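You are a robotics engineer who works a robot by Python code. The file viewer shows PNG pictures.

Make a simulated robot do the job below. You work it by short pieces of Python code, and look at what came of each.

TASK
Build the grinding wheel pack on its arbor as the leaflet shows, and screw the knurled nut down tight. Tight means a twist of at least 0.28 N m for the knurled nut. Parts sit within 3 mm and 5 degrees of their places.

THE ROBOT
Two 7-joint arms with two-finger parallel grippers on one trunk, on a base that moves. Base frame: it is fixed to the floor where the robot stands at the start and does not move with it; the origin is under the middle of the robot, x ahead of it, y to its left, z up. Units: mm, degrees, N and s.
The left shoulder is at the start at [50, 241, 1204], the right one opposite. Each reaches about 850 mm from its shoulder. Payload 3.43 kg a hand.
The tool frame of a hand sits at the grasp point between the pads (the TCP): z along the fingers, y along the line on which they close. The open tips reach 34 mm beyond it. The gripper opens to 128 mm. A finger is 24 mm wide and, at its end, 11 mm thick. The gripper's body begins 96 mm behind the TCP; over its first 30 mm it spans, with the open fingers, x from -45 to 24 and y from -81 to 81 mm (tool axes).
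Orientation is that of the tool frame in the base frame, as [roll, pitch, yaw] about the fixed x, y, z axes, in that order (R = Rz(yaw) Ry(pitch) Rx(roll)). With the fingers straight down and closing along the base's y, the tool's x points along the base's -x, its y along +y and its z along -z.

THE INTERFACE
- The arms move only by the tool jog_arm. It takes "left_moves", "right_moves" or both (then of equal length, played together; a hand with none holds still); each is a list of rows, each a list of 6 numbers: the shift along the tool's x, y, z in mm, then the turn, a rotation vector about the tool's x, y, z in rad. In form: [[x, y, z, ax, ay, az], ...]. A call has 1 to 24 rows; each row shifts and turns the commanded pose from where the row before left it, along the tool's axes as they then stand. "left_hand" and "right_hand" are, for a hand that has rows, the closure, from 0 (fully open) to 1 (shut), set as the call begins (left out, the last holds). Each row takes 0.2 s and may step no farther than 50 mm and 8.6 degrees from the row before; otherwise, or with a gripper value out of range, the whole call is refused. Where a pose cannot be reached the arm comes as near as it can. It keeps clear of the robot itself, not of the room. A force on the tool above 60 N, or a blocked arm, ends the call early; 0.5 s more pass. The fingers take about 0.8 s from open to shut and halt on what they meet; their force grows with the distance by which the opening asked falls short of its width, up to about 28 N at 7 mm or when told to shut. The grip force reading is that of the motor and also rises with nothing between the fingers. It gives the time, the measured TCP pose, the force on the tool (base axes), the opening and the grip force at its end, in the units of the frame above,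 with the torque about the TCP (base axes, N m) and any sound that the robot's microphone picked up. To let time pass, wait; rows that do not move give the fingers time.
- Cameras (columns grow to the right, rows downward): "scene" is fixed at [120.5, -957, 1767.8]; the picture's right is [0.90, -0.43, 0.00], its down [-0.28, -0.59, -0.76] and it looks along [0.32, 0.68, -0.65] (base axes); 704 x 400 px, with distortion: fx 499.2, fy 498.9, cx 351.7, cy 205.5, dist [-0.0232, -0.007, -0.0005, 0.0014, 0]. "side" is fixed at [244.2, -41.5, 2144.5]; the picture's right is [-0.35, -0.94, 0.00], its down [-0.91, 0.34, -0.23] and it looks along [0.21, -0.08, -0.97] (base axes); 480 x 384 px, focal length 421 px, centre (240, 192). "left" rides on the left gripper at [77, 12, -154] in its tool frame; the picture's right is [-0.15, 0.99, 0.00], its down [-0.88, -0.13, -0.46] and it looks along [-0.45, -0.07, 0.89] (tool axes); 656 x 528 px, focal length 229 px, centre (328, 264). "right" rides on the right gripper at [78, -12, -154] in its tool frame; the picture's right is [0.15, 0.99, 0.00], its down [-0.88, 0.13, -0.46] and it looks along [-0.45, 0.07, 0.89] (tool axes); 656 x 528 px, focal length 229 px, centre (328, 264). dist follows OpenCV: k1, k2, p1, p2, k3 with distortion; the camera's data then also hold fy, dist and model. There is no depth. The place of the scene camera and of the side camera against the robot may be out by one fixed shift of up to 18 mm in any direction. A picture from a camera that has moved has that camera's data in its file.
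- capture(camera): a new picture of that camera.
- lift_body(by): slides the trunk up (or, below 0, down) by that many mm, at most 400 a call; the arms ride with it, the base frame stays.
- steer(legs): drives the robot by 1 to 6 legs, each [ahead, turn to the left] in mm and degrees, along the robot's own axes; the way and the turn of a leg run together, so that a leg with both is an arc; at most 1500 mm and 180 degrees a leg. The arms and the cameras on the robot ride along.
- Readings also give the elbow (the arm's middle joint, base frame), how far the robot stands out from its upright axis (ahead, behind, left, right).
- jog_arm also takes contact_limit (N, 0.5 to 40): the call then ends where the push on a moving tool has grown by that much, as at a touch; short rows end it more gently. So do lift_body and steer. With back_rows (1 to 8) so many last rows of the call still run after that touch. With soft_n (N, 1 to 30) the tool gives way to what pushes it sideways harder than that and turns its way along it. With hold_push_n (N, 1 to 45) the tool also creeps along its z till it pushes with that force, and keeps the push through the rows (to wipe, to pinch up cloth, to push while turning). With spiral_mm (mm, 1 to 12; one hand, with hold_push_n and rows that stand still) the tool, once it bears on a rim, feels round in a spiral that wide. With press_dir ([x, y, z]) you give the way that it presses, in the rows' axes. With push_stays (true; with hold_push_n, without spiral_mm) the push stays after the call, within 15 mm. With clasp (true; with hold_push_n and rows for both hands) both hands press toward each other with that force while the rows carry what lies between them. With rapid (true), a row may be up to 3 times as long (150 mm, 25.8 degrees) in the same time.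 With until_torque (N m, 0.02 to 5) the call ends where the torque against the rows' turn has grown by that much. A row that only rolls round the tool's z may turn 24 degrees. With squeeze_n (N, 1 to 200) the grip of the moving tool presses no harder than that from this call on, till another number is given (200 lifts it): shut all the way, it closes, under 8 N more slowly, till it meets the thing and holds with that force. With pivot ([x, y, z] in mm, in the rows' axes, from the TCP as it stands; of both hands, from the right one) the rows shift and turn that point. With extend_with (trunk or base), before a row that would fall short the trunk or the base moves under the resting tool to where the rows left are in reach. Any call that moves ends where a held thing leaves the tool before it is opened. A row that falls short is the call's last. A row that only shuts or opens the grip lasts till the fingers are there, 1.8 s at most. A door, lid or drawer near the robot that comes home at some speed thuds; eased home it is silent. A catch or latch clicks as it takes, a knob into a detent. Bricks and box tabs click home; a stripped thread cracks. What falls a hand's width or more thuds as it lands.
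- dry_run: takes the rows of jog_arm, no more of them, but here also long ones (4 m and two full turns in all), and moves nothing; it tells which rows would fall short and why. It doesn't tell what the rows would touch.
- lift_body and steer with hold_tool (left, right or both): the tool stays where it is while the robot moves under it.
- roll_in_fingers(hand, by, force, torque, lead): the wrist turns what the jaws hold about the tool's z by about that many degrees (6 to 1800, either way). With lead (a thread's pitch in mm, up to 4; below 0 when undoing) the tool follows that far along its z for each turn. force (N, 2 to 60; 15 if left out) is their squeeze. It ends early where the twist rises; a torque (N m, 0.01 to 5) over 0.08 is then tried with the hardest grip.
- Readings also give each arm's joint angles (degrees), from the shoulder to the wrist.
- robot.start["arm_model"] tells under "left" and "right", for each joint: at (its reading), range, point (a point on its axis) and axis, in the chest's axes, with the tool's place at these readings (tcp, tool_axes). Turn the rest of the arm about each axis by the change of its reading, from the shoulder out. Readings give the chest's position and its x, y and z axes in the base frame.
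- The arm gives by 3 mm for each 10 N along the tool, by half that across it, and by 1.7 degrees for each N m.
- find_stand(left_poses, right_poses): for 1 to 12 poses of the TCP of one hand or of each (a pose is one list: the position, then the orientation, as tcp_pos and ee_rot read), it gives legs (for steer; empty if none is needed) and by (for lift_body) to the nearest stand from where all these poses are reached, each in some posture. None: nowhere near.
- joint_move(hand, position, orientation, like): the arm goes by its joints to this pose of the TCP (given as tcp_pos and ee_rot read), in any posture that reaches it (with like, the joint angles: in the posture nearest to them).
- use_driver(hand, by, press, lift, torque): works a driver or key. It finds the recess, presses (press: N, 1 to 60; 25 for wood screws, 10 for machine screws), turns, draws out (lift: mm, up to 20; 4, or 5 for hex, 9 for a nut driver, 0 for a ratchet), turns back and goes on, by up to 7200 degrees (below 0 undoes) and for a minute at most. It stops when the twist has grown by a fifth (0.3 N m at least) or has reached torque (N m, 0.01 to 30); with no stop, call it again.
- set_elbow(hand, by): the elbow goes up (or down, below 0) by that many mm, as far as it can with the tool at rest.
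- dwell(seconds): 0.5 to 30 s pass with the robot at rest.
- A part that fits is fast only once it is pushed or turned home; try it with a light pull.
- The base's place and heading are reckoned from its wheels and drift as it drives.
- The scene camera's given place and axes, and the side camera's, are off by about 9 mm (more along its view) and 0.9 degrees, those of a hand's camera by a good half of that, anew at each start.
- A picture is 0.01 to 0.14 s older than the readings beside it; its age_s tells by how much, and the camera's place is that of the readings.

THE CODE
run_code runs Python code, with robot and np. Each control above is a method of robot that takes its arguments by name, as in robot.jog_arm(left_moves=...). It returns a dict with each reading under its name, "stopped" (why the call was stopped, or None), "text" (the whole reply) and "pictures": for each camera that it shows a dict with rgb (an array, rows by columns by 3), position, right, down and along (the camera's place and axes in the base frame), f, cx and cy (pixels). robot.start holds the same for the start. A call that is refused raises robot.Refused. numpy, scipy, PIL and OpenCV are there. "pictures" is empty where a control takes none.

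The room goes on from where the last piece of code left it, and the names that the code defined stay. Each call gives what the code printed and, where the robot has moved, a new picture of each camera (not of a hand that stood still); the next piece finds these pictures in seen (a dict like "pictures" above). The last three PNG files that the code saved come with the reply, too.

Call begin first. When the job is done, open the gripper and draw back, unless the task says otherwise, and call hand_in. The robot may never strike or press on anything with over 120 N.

Request:
begin()

```text
The code runs in /workdir/runs/start0.
clock: 0.0
left_tcp_pos: [369.8, -44.9, 1000.4]
left_ee_rot: [180.0, 0.0, -180.0]
left_ft_force: [-0.3, 0.5, -0.3]
left_wrist_torque: [-0.02, -0.01, 0.03]
left_grip_width: 127.9
left_finger_force: 0.0
left_joint angles: [104.1, 5.7, -98.4, 98.0, -76.9, 81.3, -89.7]
left_elbow: [352.9, 253.8, 1281.8]
right_tcp_pos: [204.0, -706.9, 999.7]
right_ee_rot: [-180.0, 0.0, 179.9]
right_ft_force: [0.3, -0.1, -0.1]
right_wrist_torque: [0.0, 0.01, 0.02]
right_grip_width: 128.0
right_finger_force: 0.1
right_joint angles: [30.8, 119.4, -61.4, 80.2, -59.0, 70.5, 142.6]
right_elbow: [-14.7, -520.6, 1326.0]
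trunk travel left (down, up): [-375.0, 26.0]
robot x, y, heading: [2.0, 0.2, 0.1]
stands out: [422.0, 280.0, 304.0, 788.0]
chest position: [0.1, -0.6, 1204.4]
chest axes: [[1.0, 0.0, 0.0], [0.0, 1.0, 0.0], [0.0, 0.0, 1.0]]
at 0 s; pictures: scene, right, left, side
```

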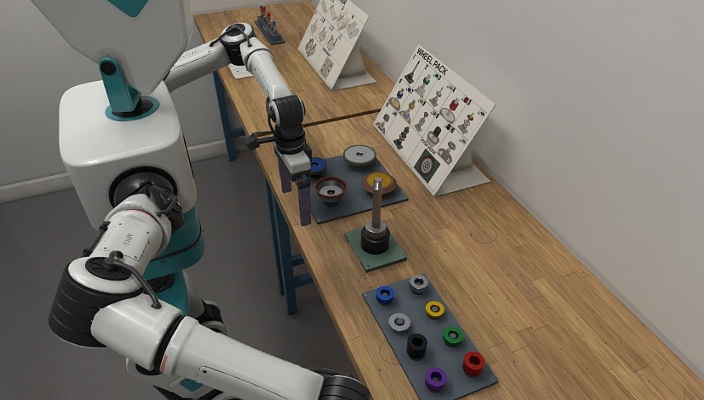

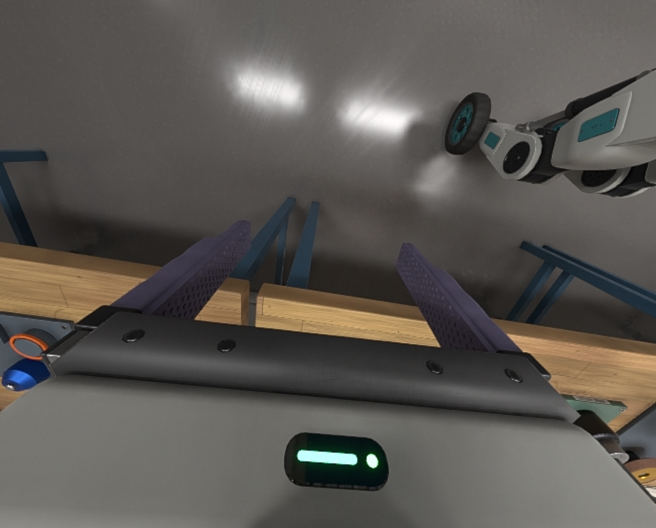

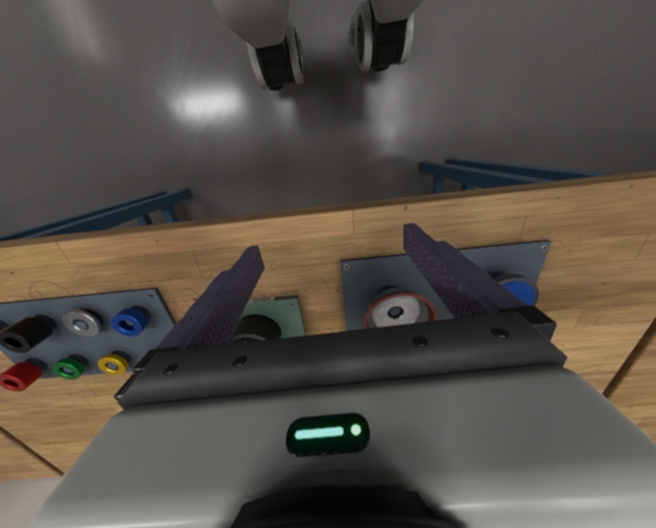

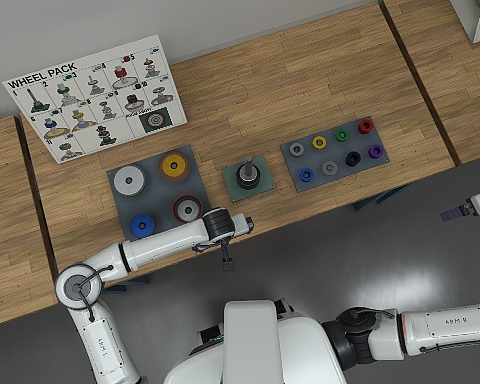

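```python
from PIL import Image
import cv2, json
st=robot.start
print(st.keys())
for k,v in st['pictures'].items():
    print(k,{a:(b if a!='rgb' else b.shape) for a,b in v.items()})
print(st['arm_model'])
def up(pic,box,s,name):
    im=Image.fromarray(np.asarray(pic['rgb']).astype(np.uint8)).crop(box)
    im=im.resize((int(im.width*s),int(im.height*s)),Image.LANCZOS); im.save(name)
up(st['pictures']['scene'],(370,35,510,205),6,'a.png')
up(st['pictures']['side'],(0,25,200,175),5,'b.png')
up(st['pictures']['side'],(90,100,400,260),4,'c.png')
```

```text
dict_keys(['stopped', 'text', 'clock', 'left_tcp_pos', 'left_ee_rot', 'left_ft_force', 'left_wrist_torque', 'left_grip_width', 'left_finger_force', 'left_joint angles', 'left_elbow', 'right_tcp_pos', 'right_ee_rot', 'right_ft_force', 'right_wrist_torque', 'right_grip_width', 'right_finger_force', 'right_joint angles', 'right_elbow', 'trunk travel left (down, up)', 'robot x, y, heading', 'stands out', 'chest position', 'chest axes', 'pictures', 'arm_model'])
scene {'position': array([ 120.5, -957. , 1767.8]), 'right': array([ 0.9048, -0.4257,  0.    ]), 'down': array([-0.2787, -0.5922, -0.7561]), 'along': array([ 0.3219,  0.6841, -0.6545]), 'f': 499.2, 'cx': 351.7, 'cy': 205.5, 'fy': 498.9, 'dist': array([-0.0232, -0.007 , -0.0005,  0.0014,  0.    ]), 'model': 'radial', 'age_s': 0.095, 'rgb': (400, 704, 3)}
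right {'position': array([ 127.2, -720.2, 1155.2]), 'right': array([-1.468e-01,  9.891e-01, -8.000e-04]), 'down': array([0.8805, 0.1311, 0.4556]), 'along': array([ 0.4507,  0.0662, -0.8902]), 'f': 228.8, 'cx': 328.0, 'cy': 264.0, 'age_s': 0.051, 'rgb': (528, 656, 3)}
left {'position': array([ 292.7,  -33.4, 1154.7]), 'right': array([1.447e-01, 9.895e-01, 4.000e-04]), 'down': array([ 0.8802, -0.129 ,  0.4568]), 'along': array([ 0.452 , -0.0659, -0.8896]), 'f': 228.8, 'cx': 328.0, 'cy': 264.0, 'age_s': 0.047, 'rgb': (528, 656, 3)}
side {'position': array([ 244.2,  -41.5, 2144.5]), 'right': array([-0.3505, -0.9366,  0.    ]), 'down': array([-0.9119,  0.3413, -0.2277]), 'along': array([ 0.2133, -0.0798, -0.9737]), 'f': 421.2, 'cx': 240.0, 'cy': 192.0, 'age_s': 0.102, 'rgb': (384, 480, 3)}
{'left': {'at': [104.11, 5.75, -98.44, 97.99, -76.92, 81.32, -89.66], 'range': [[-66.0, 170.0], [-23.0, 147.0], [-147.0, 147.0], [2.0, 144.0], [-164.0, 164.0], [-115.0, 115.0], [-172.0, 172.0]], 'point': [[50.0, 176.8, 0.0], [50.0, 241.2, 0.0], [139.7, 250.5, 22.6], [351.8, 252.5, 72.8], [370.9, 156.9, 62.8], [370.2, -44.8, 32.1], [370.2, -44.8, -22.9]], 'axis': [[0.0, -1.0, 0.0], [-0.2438, 0.0, 0.9698], [-0.965, -0.1002, -0.2425], [0.2269, 0.146, -0.9629], [0.0035, 0.9886, 0.1507], [1.0, -0.0036, 0.0001], [-0.0001, 0.0003, 1.0]], 'slides': [False, False, False, False, False, False, False], 'tcp': [370.2, -44.9, -203.9], 'tool_axes': [[-1.0, -0.0024, -0.0001], [-0.0024, 1.0, -0.0003], [0.0001, -0.0003, -1.0]]}, 'right': {'at': [30.82, 119.42, -61.4, 80.23, -59.0, 70.49, 142.58], 'range': [[-66.0, 170.0], [-23.0, 147.0], [-147.0, 147.0], [2.0, 144.0], [-164.0, 164.0], [-115.0, 115.0], [-172.0, 172.0]], 'point': [[50.0, -176.7, 0.0], [50.0, -241.1, 0.0], [26.6, -322.2, 39.2], [-12.0, -519.8,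 122.5], [52.2, -590.5, 100.2], [204.9, -707.3, 32.1], [204.9, -707.3, -22.9]], 'axis': [[0.0, -1.0, 0.0], [-0.8587, 0.0, -0.5124], [-0.2517, -0.8711, 0.4218], [0.5403, 0.2351, 0.808], [0.7486, -0.5728, -0.3339], [0.6077, 0.7942, 0.0], [0.0, 0.0001, -1.0]], 'slides': [False, False, False, False, False, False, False], 'tcp': [204.9, -707.3, -203.9], 'tool_axes': [[-1.0, 0.0, 0.0], [0.0, 1.0, 0.0001], [0.0, 0.0001, -1.0]]}}
at 0 s; pictures: a.png, b.png, c.png
```

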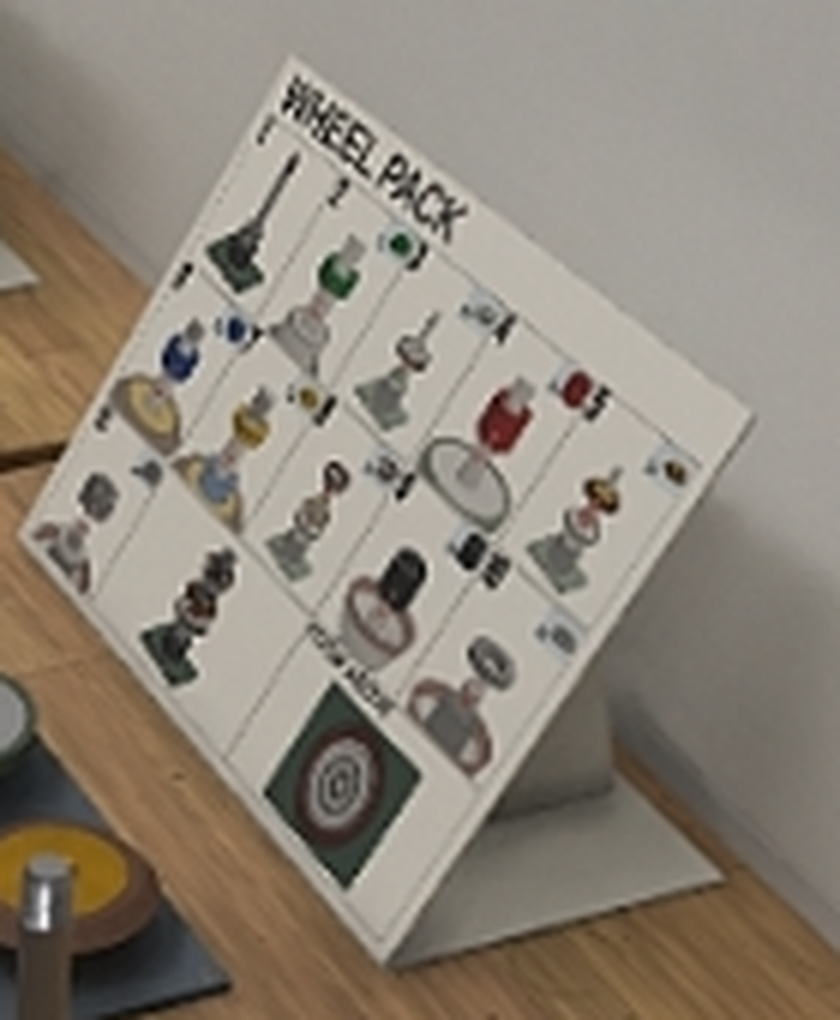

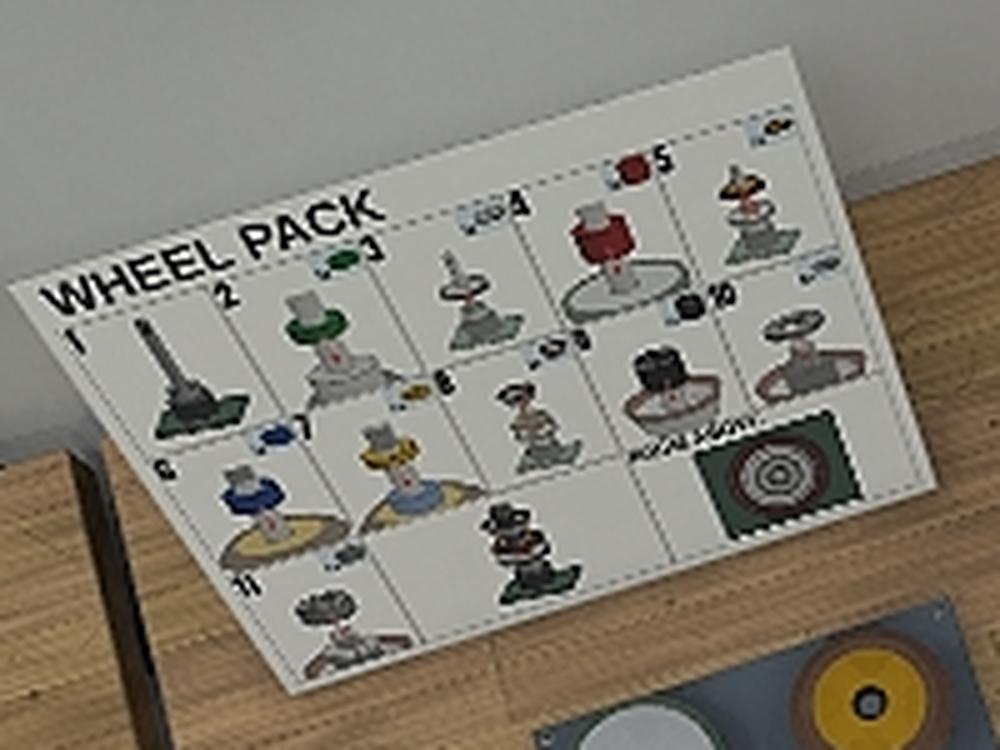

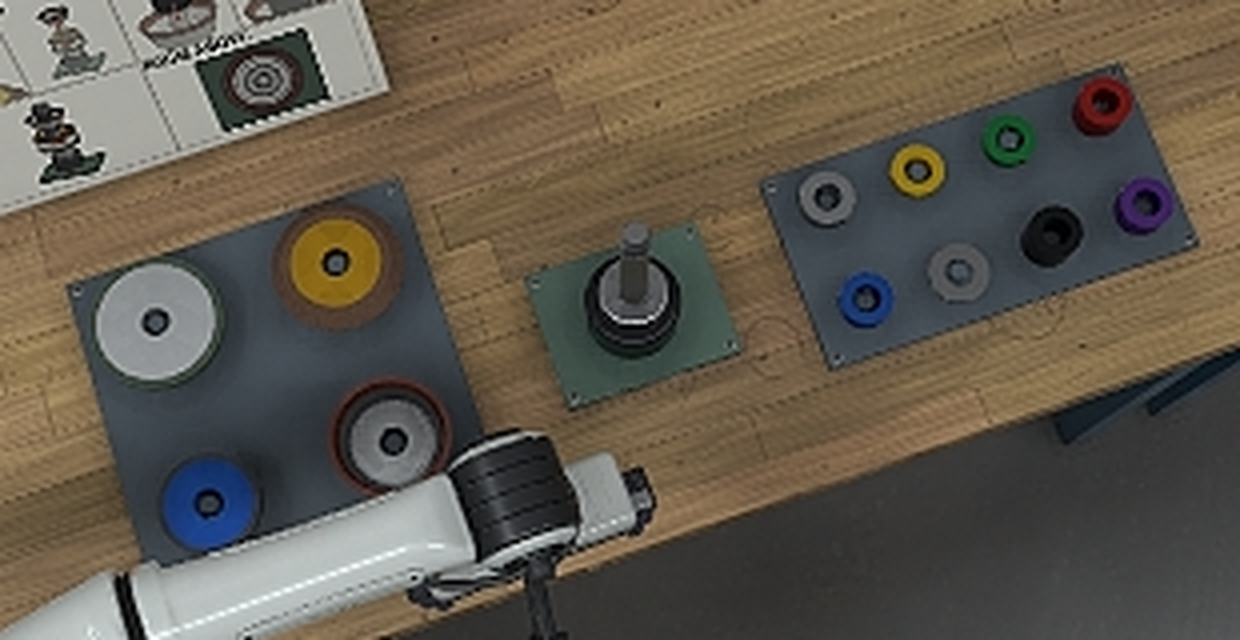

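```python
from scipy.spatial.transform import Rotation as Rot
np.set_printoptions(precision=1,suppress=True,linewidth=160)
def ray(p,u,v):
    if 'dist' in p and p.get('dist') is not None:
        K=np.array([[p['f'],0,p['cx']],[0,p.get('fy',p['f']),p['cy']],[0,0,1.]])
        x,y=cv2.undistortPoints(np.array([[[u,v]]],float),K,np.array(p['dist'],float))[0,0]
    else:
        x,y=(u-p['cx'])/p['f'],(v-p['cy'])/p['f']
    d=x*np.array(p['right'])+y*np.array(p['down'])+np.array(p['along'])
    return np.array(p['position'],float),d/np.linalg.norm(d)
def proj(p,X):
    X=np.atleast_2d(np.array(X,float))-np.array(p['position'])
    c=np.stack([X@np.array(p['right']),X@np.array(p['down']),X@np.array(p['along'])],1)
    if 'dist' in p and p.get('dist') is not None:
        K=np.array([[p['f'],0,p['cx']],[0,p.get('fy',p['f']),p['cy']],[0,0,1.]])
        return cv2.projectPoints(c,np.zeros(3),np.zeros(3),K,np.array(p['dist'],float))[0][:,0]
    return np.stack([p['cx']+p['f']*c[:,0]/c[:,2],p['cy']+p['f']*c[:,1]/c[:,2]],1)
def tri(obs):
    A=np.zeros((3,3));b=np.zeros(3);rs=[]
    for p,u,v in obs:
        o,d=ray(p,u,v);M=np.eye(3)-np.outer(d,d);A+=M;b+=M@o;rs.append((o,M))
    X=np.linalg.solve(A,b)
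    return X,np.array([np.linalg.norm(M@(X-o)) for o,M in rs])
def onz(p,u,v,z):
    o,d=ray(p,u,v);return o+d*(z-o[2])/d[2]
P0=st['pictures'];S=P0['scene'];D=P0['side']
pts={'leafTL':((418.7,44),(2,81)),'leafTR':((495.5,104),(157.6,34)),'leafBR':((434.5,196),(187.5,122.5)),'leafBL':((373.3,124.5),(58.5,163.5)),
'arbortop':((378,180),(249,159)),'yelwheel':((379,181),(174.3,165.5)),'white':((359.5,154),(129,180.3)),'cup':((331,190),(188.5,210)),
'nut':((419,281),(296.8,149.5)),'yel':((435,307),(319.5,142.8)),'green':((453,334),(342.3,134.8)),'red':((475,358),(366,125.8)),
'blue':((385,292),(306.5,174.8)),'washer':((400,321),(329.8,168)),'black':((417,340),(353.5,158.5)),'purple':((436,376),(376.5,151)),
'trayA':((363,292),(298,192)),'trayB':((497.5,381),(389.5,160)),'base':((406.5,259),(263.5,156.3))}
for k,(a,b) in pts.items():
    print(k,*tri([(S,*a),(D,*b)]))
```

```text
leafTL [ 984.   367.  1106.4] [0.5 0.5]
leafTR [ 959.7  -68.2 1117.3] [5.2 5.2]
leafBR [802.4 -67.5 856.7] [2.2 2.2]
leafBL [824.3 366.3 844. ] [1.8 1.8]
arbortop [ 551.9 -182.2 1078.3] [1.5 1.5]
yelwheel [665.9  17.2 896.2] [1.6 1.6]
white [672.5 162.  894.4] [0.6 0.6]
cup [517.3  20.1 911.6] [0.8 0.8]
nut [ 576.5 -353.9  904. ] [4.4 4.4]
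yel [ 572.4 -429.1  900.5] [5. 5.]
green [ 569.4 -504.8  902.7] [6.7 6.7]
red [ 566.6 -578.5  921.3] [6. 6.]
blue [ 490.9 -350.7  905.9] [4. 4.]
washer [ 486.6 -427.7  898.6] [4.7 4.7]
black [ 483.5 -498.2  925.8] [4.8 4.8]
purple [ 480.9 -576.7  916.5] [6.6 6.6]
trayA [ 455.5 -311.7  880.7] [3. 3.]
trayB [ 499.  -626.1  936.7] [59.7 59.7]
base [ 602.8 -255.6  868.7] [3.7 3.7]
at 0 s; pictures: none, as the robot has not moved
```

```python
state=dict(st)
def upd(r):
    global state
    for k,v in r.items():
        if k not in('pictures','text'): state[k]=v
    return r
def eul(R): return Rot.from_matrix(R).as_euler('xyz',degrees=True)
def Rm(e): return Rot.from_euler('xyz',e,degrees=True).as_matrix()
def pose(h): return np.array(state[h+'_tcp_pos'],float),Rm(state[h+'_ee_rot'])
def mkrows(p0,R0,p1,R1,step=30,astep=6,nmin=1):
    rv=Rot.from_matrix(R0.T@R1).as_rotvec()
    n=int(max(nmin,np.ceil(np.linalg.norm(p1-p0)/step),np.ceil(np.degrees(np.linalg.norm(rv))/astep)))
    rows=[];R=R0.copy();dR=Rot.from_rotvec(rv/n).as_matrix()
    for i in range(n):
        rows.append([float(a) for a in list(R.T@((p1-p0)/n))+list(rv/n)]);R=R@dR
    return rows
def show(h,r=None):
    s=state
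    print(h,'t=%.1f'%s['clock'],'pos',np.array(s[h+'_tcp_pos']),'rot',np.array(s[h+'_ee_rot']),'F',np.array(s[h+'_ft_force']),'T',s[h+'_wrist_torque'],'w',s[h+'_grip_width'],'gf',s[h+'_finger_force'],'stop',s.get('stopped'))
def move(h,p1,R1=None,step=30,astep=6,nmin=1,grip=None,quiet=False,**kw):
    p0,R0=pose(h)
    if R1 is None:R1=R0
    rows=mkrows(p0,R0,np.array(p1,float),R1,step,astep,nmin)
    for i in range(0,len(rows),24):
        a={h+'_moves':rows[i:i+24]};a.update(kw)
        if grip is not None:a[h+'_hand']=grip
        r=upd(robot.jog_arm(**a))
        if r['stopped']:break
    if not quiet:show(h)
    return r
def dry(h,wps):
    p0,R0=pose(h);rows=[]
    for p1,R1 in wps:
        p1=np.array(p1,float)
        rows+=mkrows(p0,R0,p1,R1,150,30);p0,R0=p1,R1
    r=robot.dry_run(**{h+'_moves':rows});print(r['text']);return r
def Rzx(z,x):
    z=np.array(z,float);z/=np.linalg.norm(z);x=np.array(x,float);x=x-z*(x@z);x/=np.linalg.norm(x)
    return np.stack([x,np.cross(z,x),z],1)
Rdown=Rm([180,0,180])
nL=np.array([-0.857,0.045,0.515]);uL=np.array([0.515,-0.027,0.857]);cL=np.array([892,150,981.])
Rl=Rzx(-nL,-uL)
r=dry('left',[([400,100,1120],Rdown),(cL+nL*130+uL*80,Rl)])
r=dry('left',[([400,100,1120],Rdown),(cL+nL*90+uL*130,Rl)])
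```

```text
every row is in reach
left hand would fall short: row 6 (row 6: the arm is stretched; short by 38.0 mm and 5.0 degrees; no clear posture reaches the last pose from here; it does with the base 100.0 mm ahead and 0.0 to the left; with extend_with the robot looks for a place from which the rows are in reach)
at 0 s; pictures: scene, side
```

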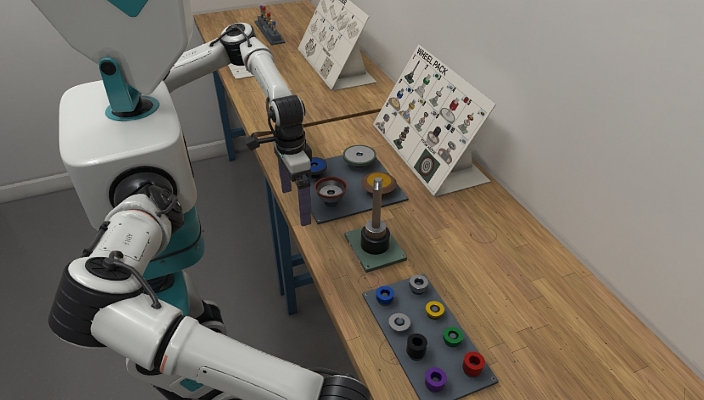

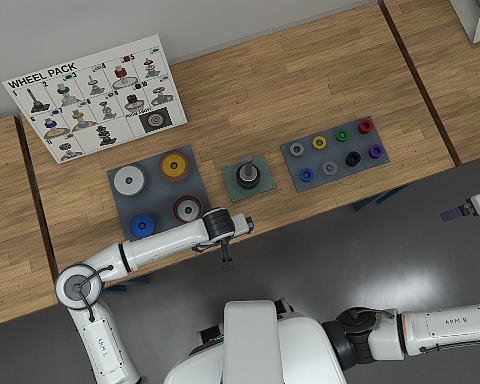

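```python
r=move('left',[400,100,1120],Rdown)
r=move('left',cL+nL*140+uL*80,Rl)
print(r['text'])
def cap(c):
    return robot.capture(camera=c)['pictures'][c]
pL1=cap('left')
im=Image.fromarray(pL1['rgb']).rotate(180).crop((0,198,656,528)).resize((1968,990),Image.LANCZOS);im.save('a.png')
```

```text
left t=1.9 pos [ 399.4   99.7 1117.6] rot [-179.8    0.  -179.9] F [ 1.8  0.  -0.3] T [-0.02, -0.02, 0.0] w 127.9 gf 0.1 stop None
left t=5.2 pos [ 813.6  155.1 1124.3] rot [179.4  58.9 176.4] F [-0.5  0.3  0.2] T [0.01, -0.02, 0.01] w 127.9 gf 0.0 stop None
clock: 5.2
left_tcp_pos: [813.6, 155.1, 1124.3]
left_ee_rot: [179.4, 58.9, 176.4]
left_ft_force: [-0.5, 0.3, 0.2]
left_wrist_torque: [0.01, -0.02, 0.01]
left_grip_width: 127.9
left_finger_force: 0.0
left_joint angles: [98.1, 16.7, -99.1, 50.4, -119.7, 42.2, -131.8]
left_elbow: [348.9, 311.1, 1242.7]
right_tcp_pos: [204.0, -706.9, 999.8]
right_ee_rot: [-180.0, 0.0, 179.9]
right_ft_force: [0.4, -0.6, 0.3]
right_wrist_torque: [0.0, -0.01, -0.02]
right_grip_width: 128.0
right_finger_force: 0.1
right_joint angles: [30.8, 119.5, -61.3, 80.2, -59.0, 70.6, 142.6]
right_elbow: [-14.7, -520.6, 1326.0]
left joints allow a turn about the tool's z of: [40.0, -330.0]
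trunk travel left (down, up): [-375.0, 26.0]
robot x, y, heading: [2.0, 0.2, 0.1]
stands out: [853.0, 280.0, 378.0, 788.0]
chest position: [-0.0, 0.0, 1202.5]
chest axes: [[1.0, 0.0, 0.0001], [0.0, 1.0, 0.0], [-0.0001, 0.0, 1.0]]
at 5 s; pictures: scene, left, side, a.png
```

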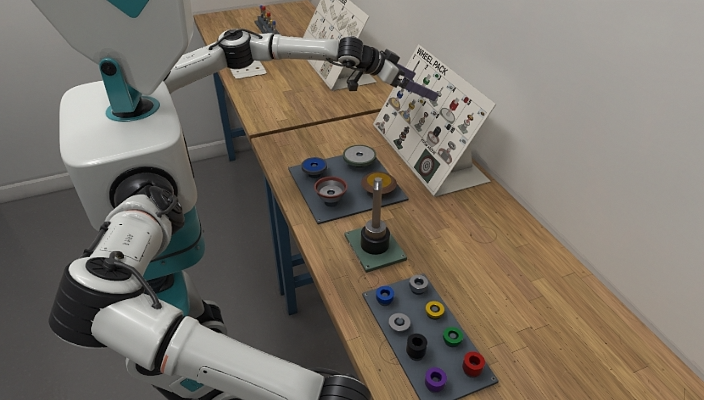

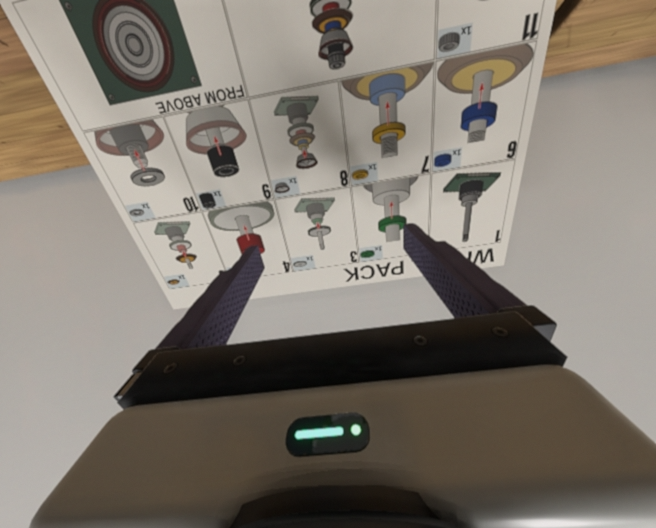

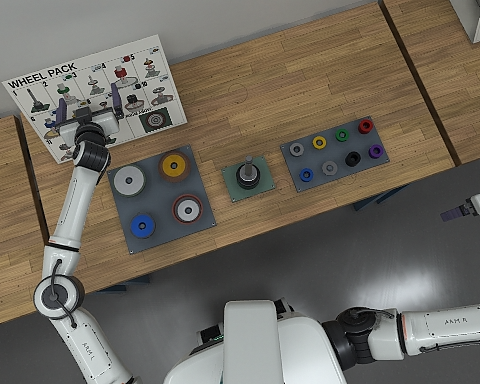

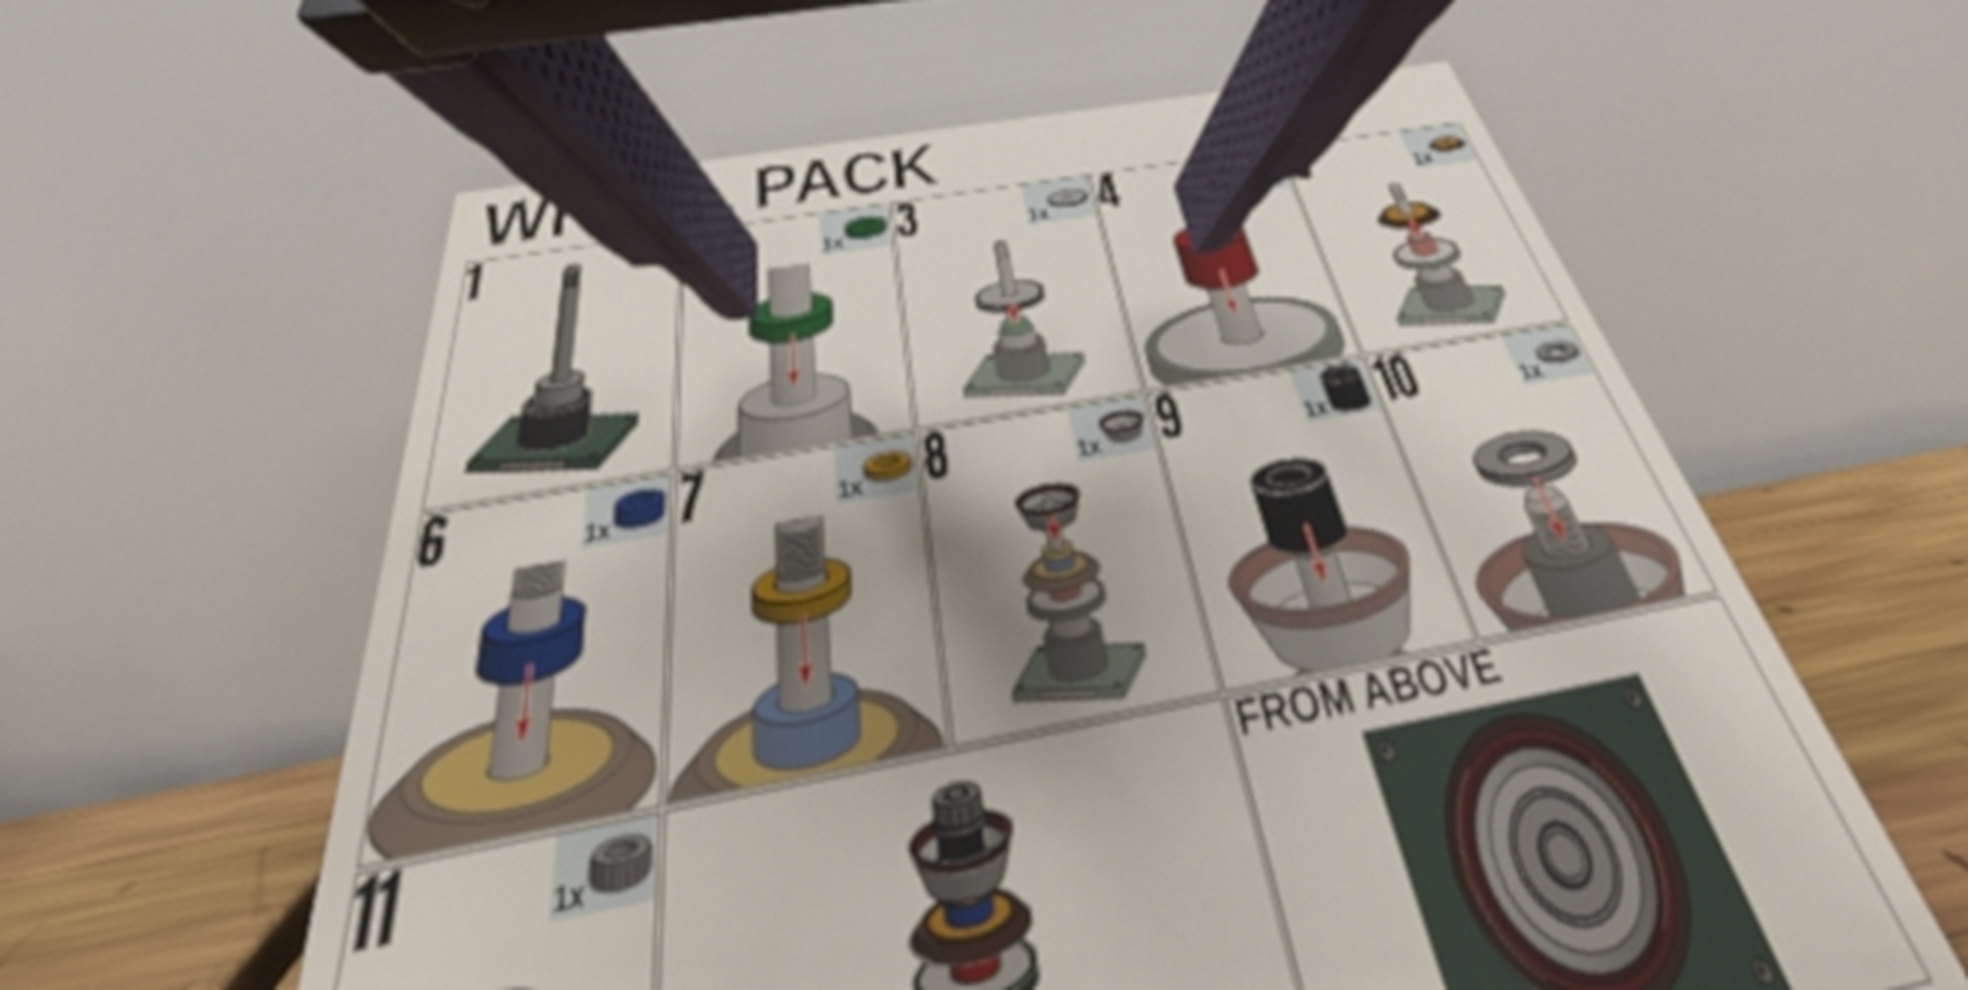

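```python
def rect(p,c,ex,ey,w,h,s):
    # plane centre c, ex = right, ey = up
    xs=(np.arange(int(w*s))/s-w/2);ys=-(np.arange(int(h*s))/s-h/2)
    X,Y=np.meshgrid(xs,ys)
    Pts=np.array(c)+X[...,None]*np.array(ex)+Y[...,None]*np.array(ey)
    uv=proj(p,Pts.reshape(-1,3)).reshape(X.shape+(2,)).astype(np.float32)
    return cv2.remap(np.asarray(p['rgb']),uv[...,0],uv[...,1],cv2.INTER_CUBIC)
eL=np.cross(uL,nL)
print(eL)
r=move('left',cL+nL*85+uL*0,Rl)
pL2=cap('left')
Image.fromarray(rect(pL2,cL-uL*60,eL,uL,460,220,4)).save('a.png')
r=move('left',cL+nL*85+uL*85,Rl)
pL3=cap('left')
Image.fromarray(rect(pL3,cL+uL*30,eL,uL,460,240,4)).save('b.png')
```

```text
[-0.1 -1.   0. ]
left t=6.3 pos [ 817.8  152.5 1026.1] rot [-179.9   59.5  177.3] F [-1.8 -0.1  2.2] T [0.17, -0.07, 0.11] w 127.8 gf 0.0 stop None
left t=7.5 pos [ 856.6  152.8 1087. ] rot [-179.8   58.7  177.4] F [ 1.6 -0.2 -0.1] T [0.01, 0.04, -0.03] w 127.9 gf 0.1 stop None
at 7 s; pictures: scene, left, side, a.png, b.png
```

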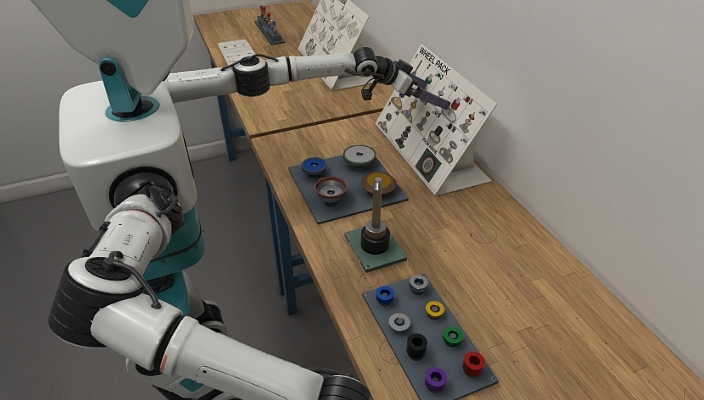

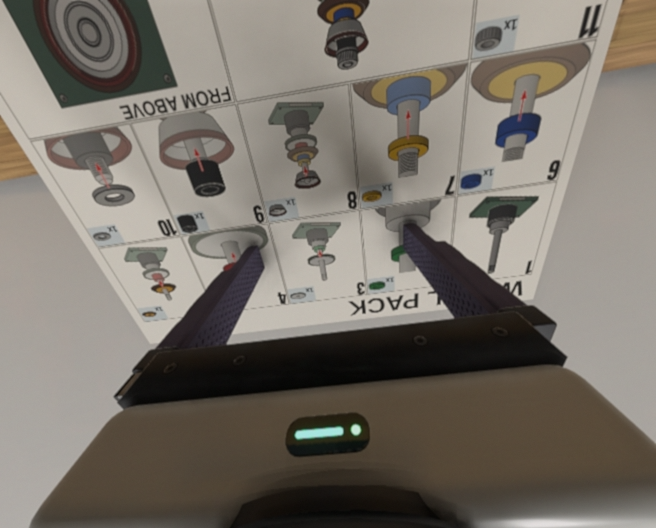

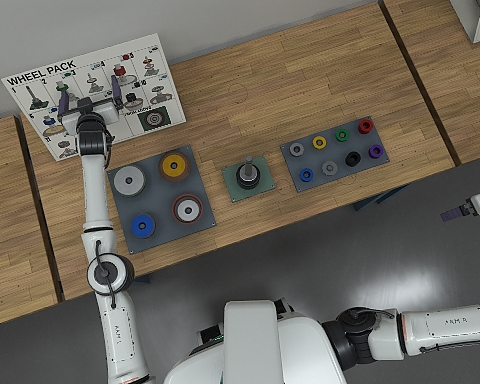

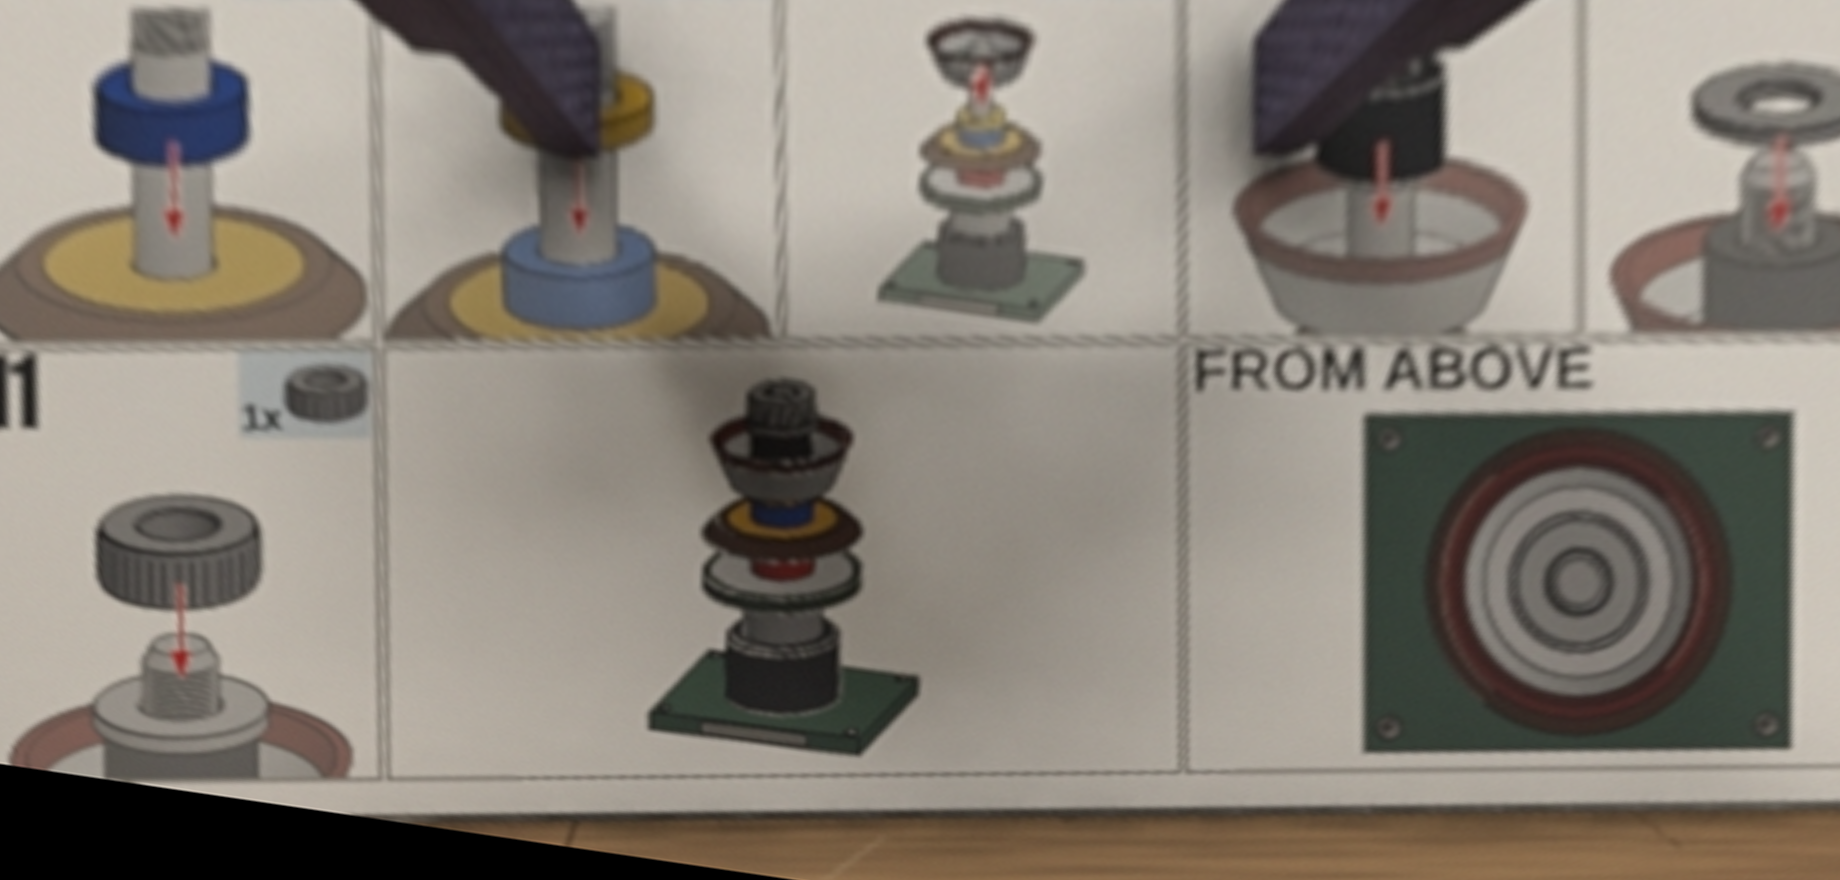

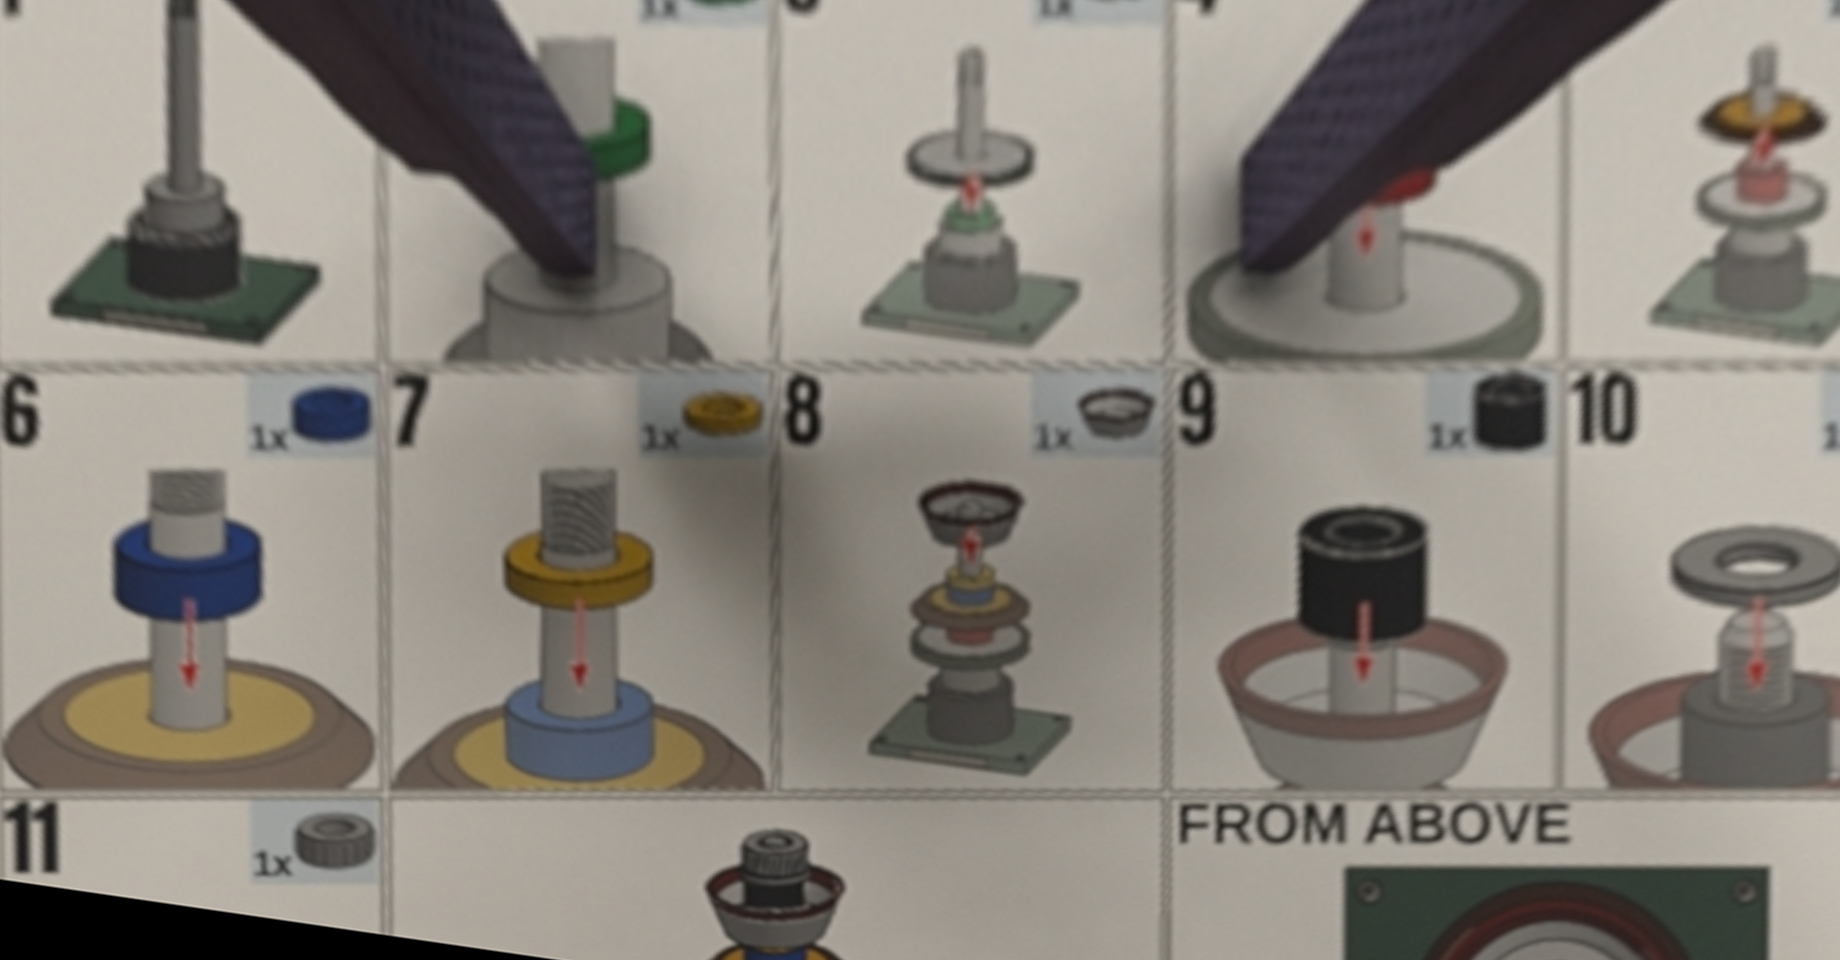

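```python
def Rtilt(t,az=0):
    # fingers down, tilted by t degrees toward heading az; camera on the near/low side
    return Rm([0,0,az])@Rm([0,-t,0])@Rdown
print(Rtilt(59)[:,2]*10,Rl[:,2]*10)
r=move('left',cL+nL*200+uL*60,Rl)
r=move('left',[600,90,1060],Rtilt(40))
pW1=cap('left')
def sv(p,name,box=None,s=3,rot=True):
    im=Image.fromarray(p['rgb'])
    if box: im=im.crop(box)
    im=im.resize((int(im.width*s),int(im.height*s)),Image.BICUBIC)
    if rot: im=im.rotate(180)
    im.save(name)
sv(pW1,'a.png',(0,0,656,330))
```

```text
[ 8.6  0.  -5.2] [ 8.6 -0.4 -5.1]
left t=9.0 pos [ 753.5  158.3 1136.1] rot [-180.    59.2  176.9] F [-0.6 -0.1  0. ] T [0.0, -0.01, 0.01] w 127.9 gf 0.0 stop None
left t=10.8 pos [ 600.6   88.4 1061. ] rot [-179.9   40.   179.8] F [-0.6 -0.2  0.4] T [0.03, 0.02, -0.01] w 127.9 gf 0.0 stop None
at 11 s; pictures: scene, left, side, a.png
```

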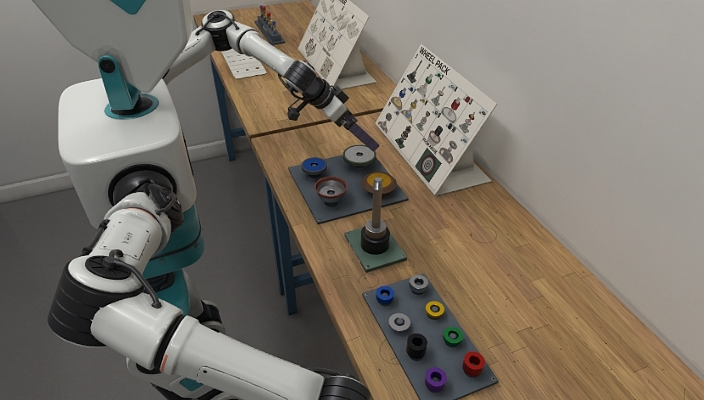

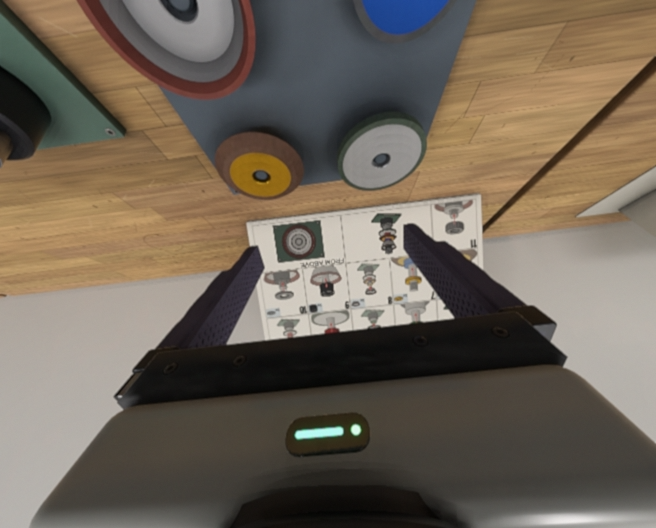

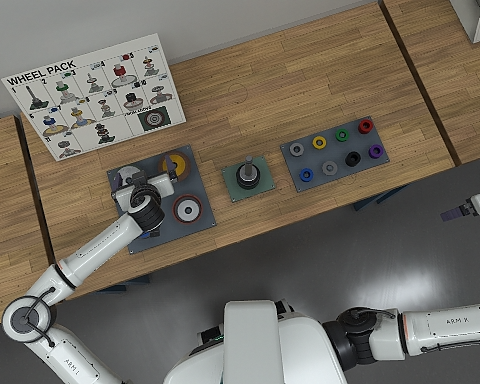

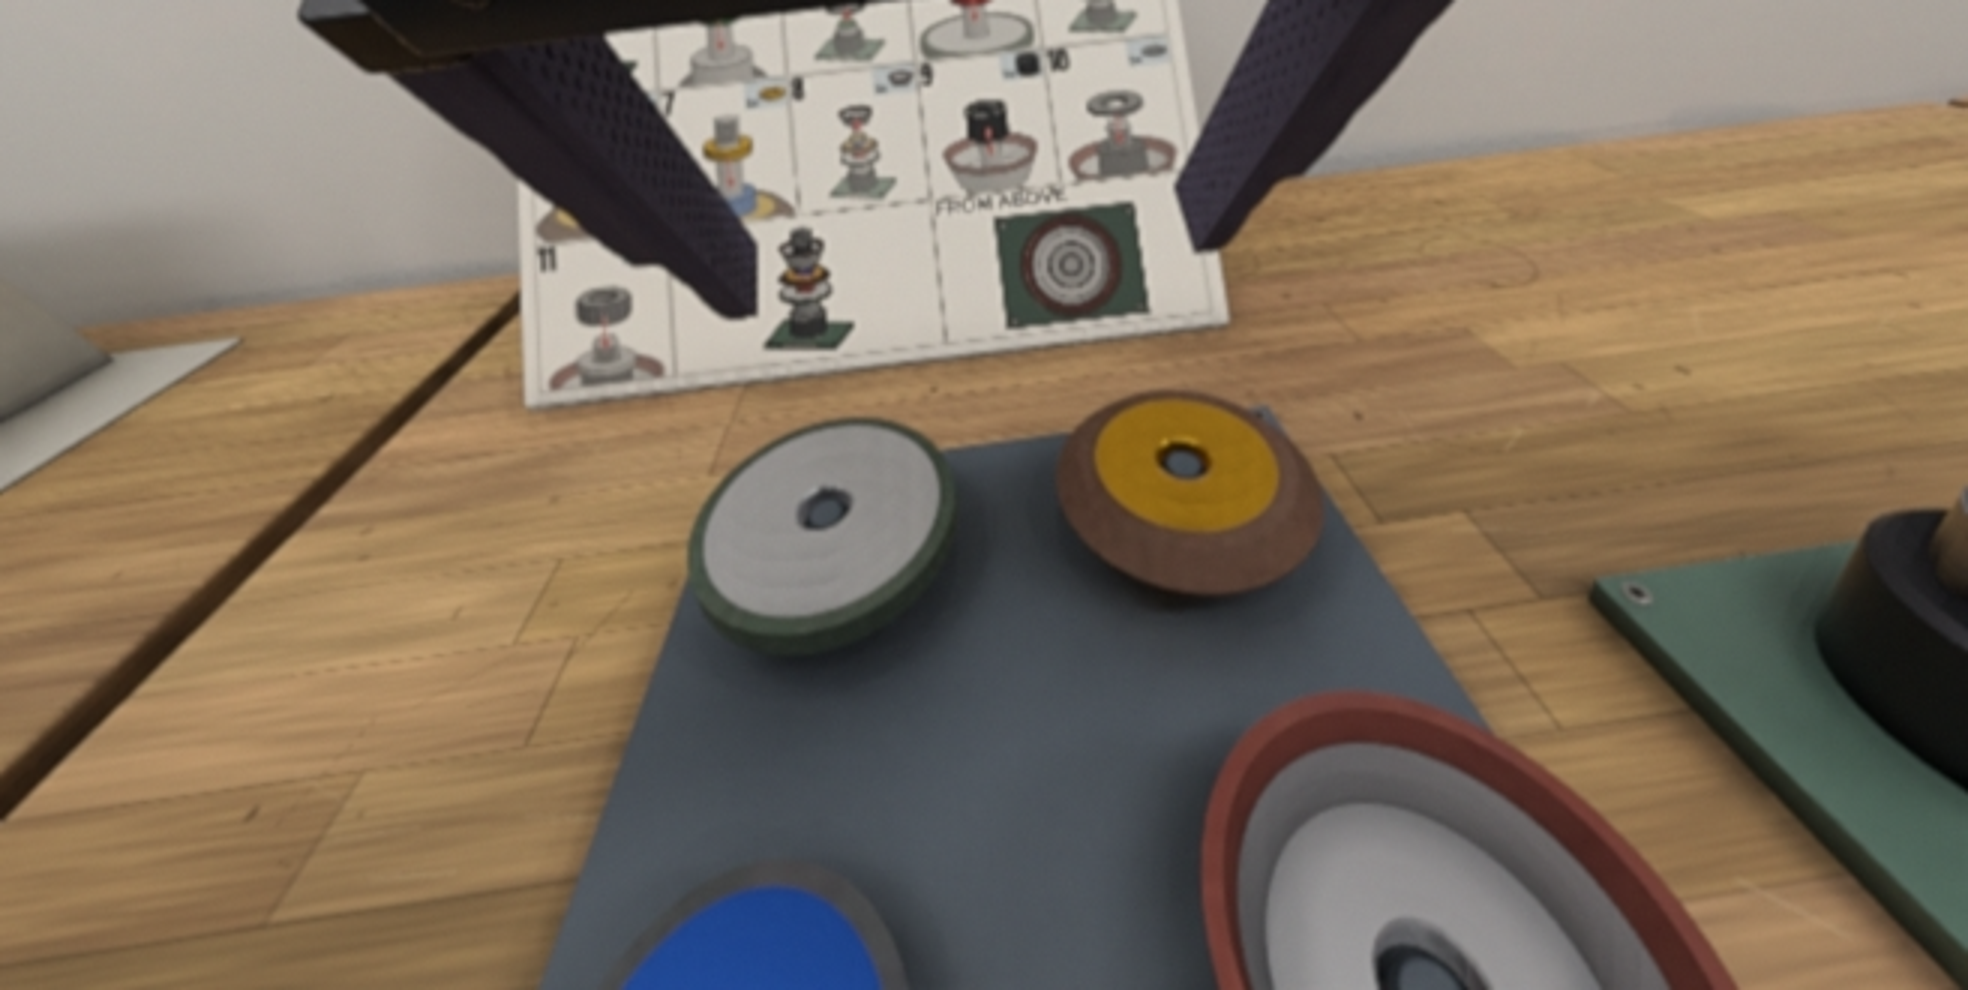

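```python
r=dry('left',[([560,90,1000],Rtilt(75))])
if 'every row' in r['text']:
    r=move('left',[560,90,1000],Rtilt(75),step=20,astep=5)
    pW2=cap('left')
    sv(pW2,'a.png',(0,0,656,330))
```

```text
every row is in reach
left t=12.8 pos [558.7  93.  998.1] rot [179.4  75.3 179.5] F [-0.5 -0.9  0. ] T [-0.02, -0.01, -0.02] w 127.9 gf 0.2 stop None
at 13 s; pictures: scene, left, side, a.png
```

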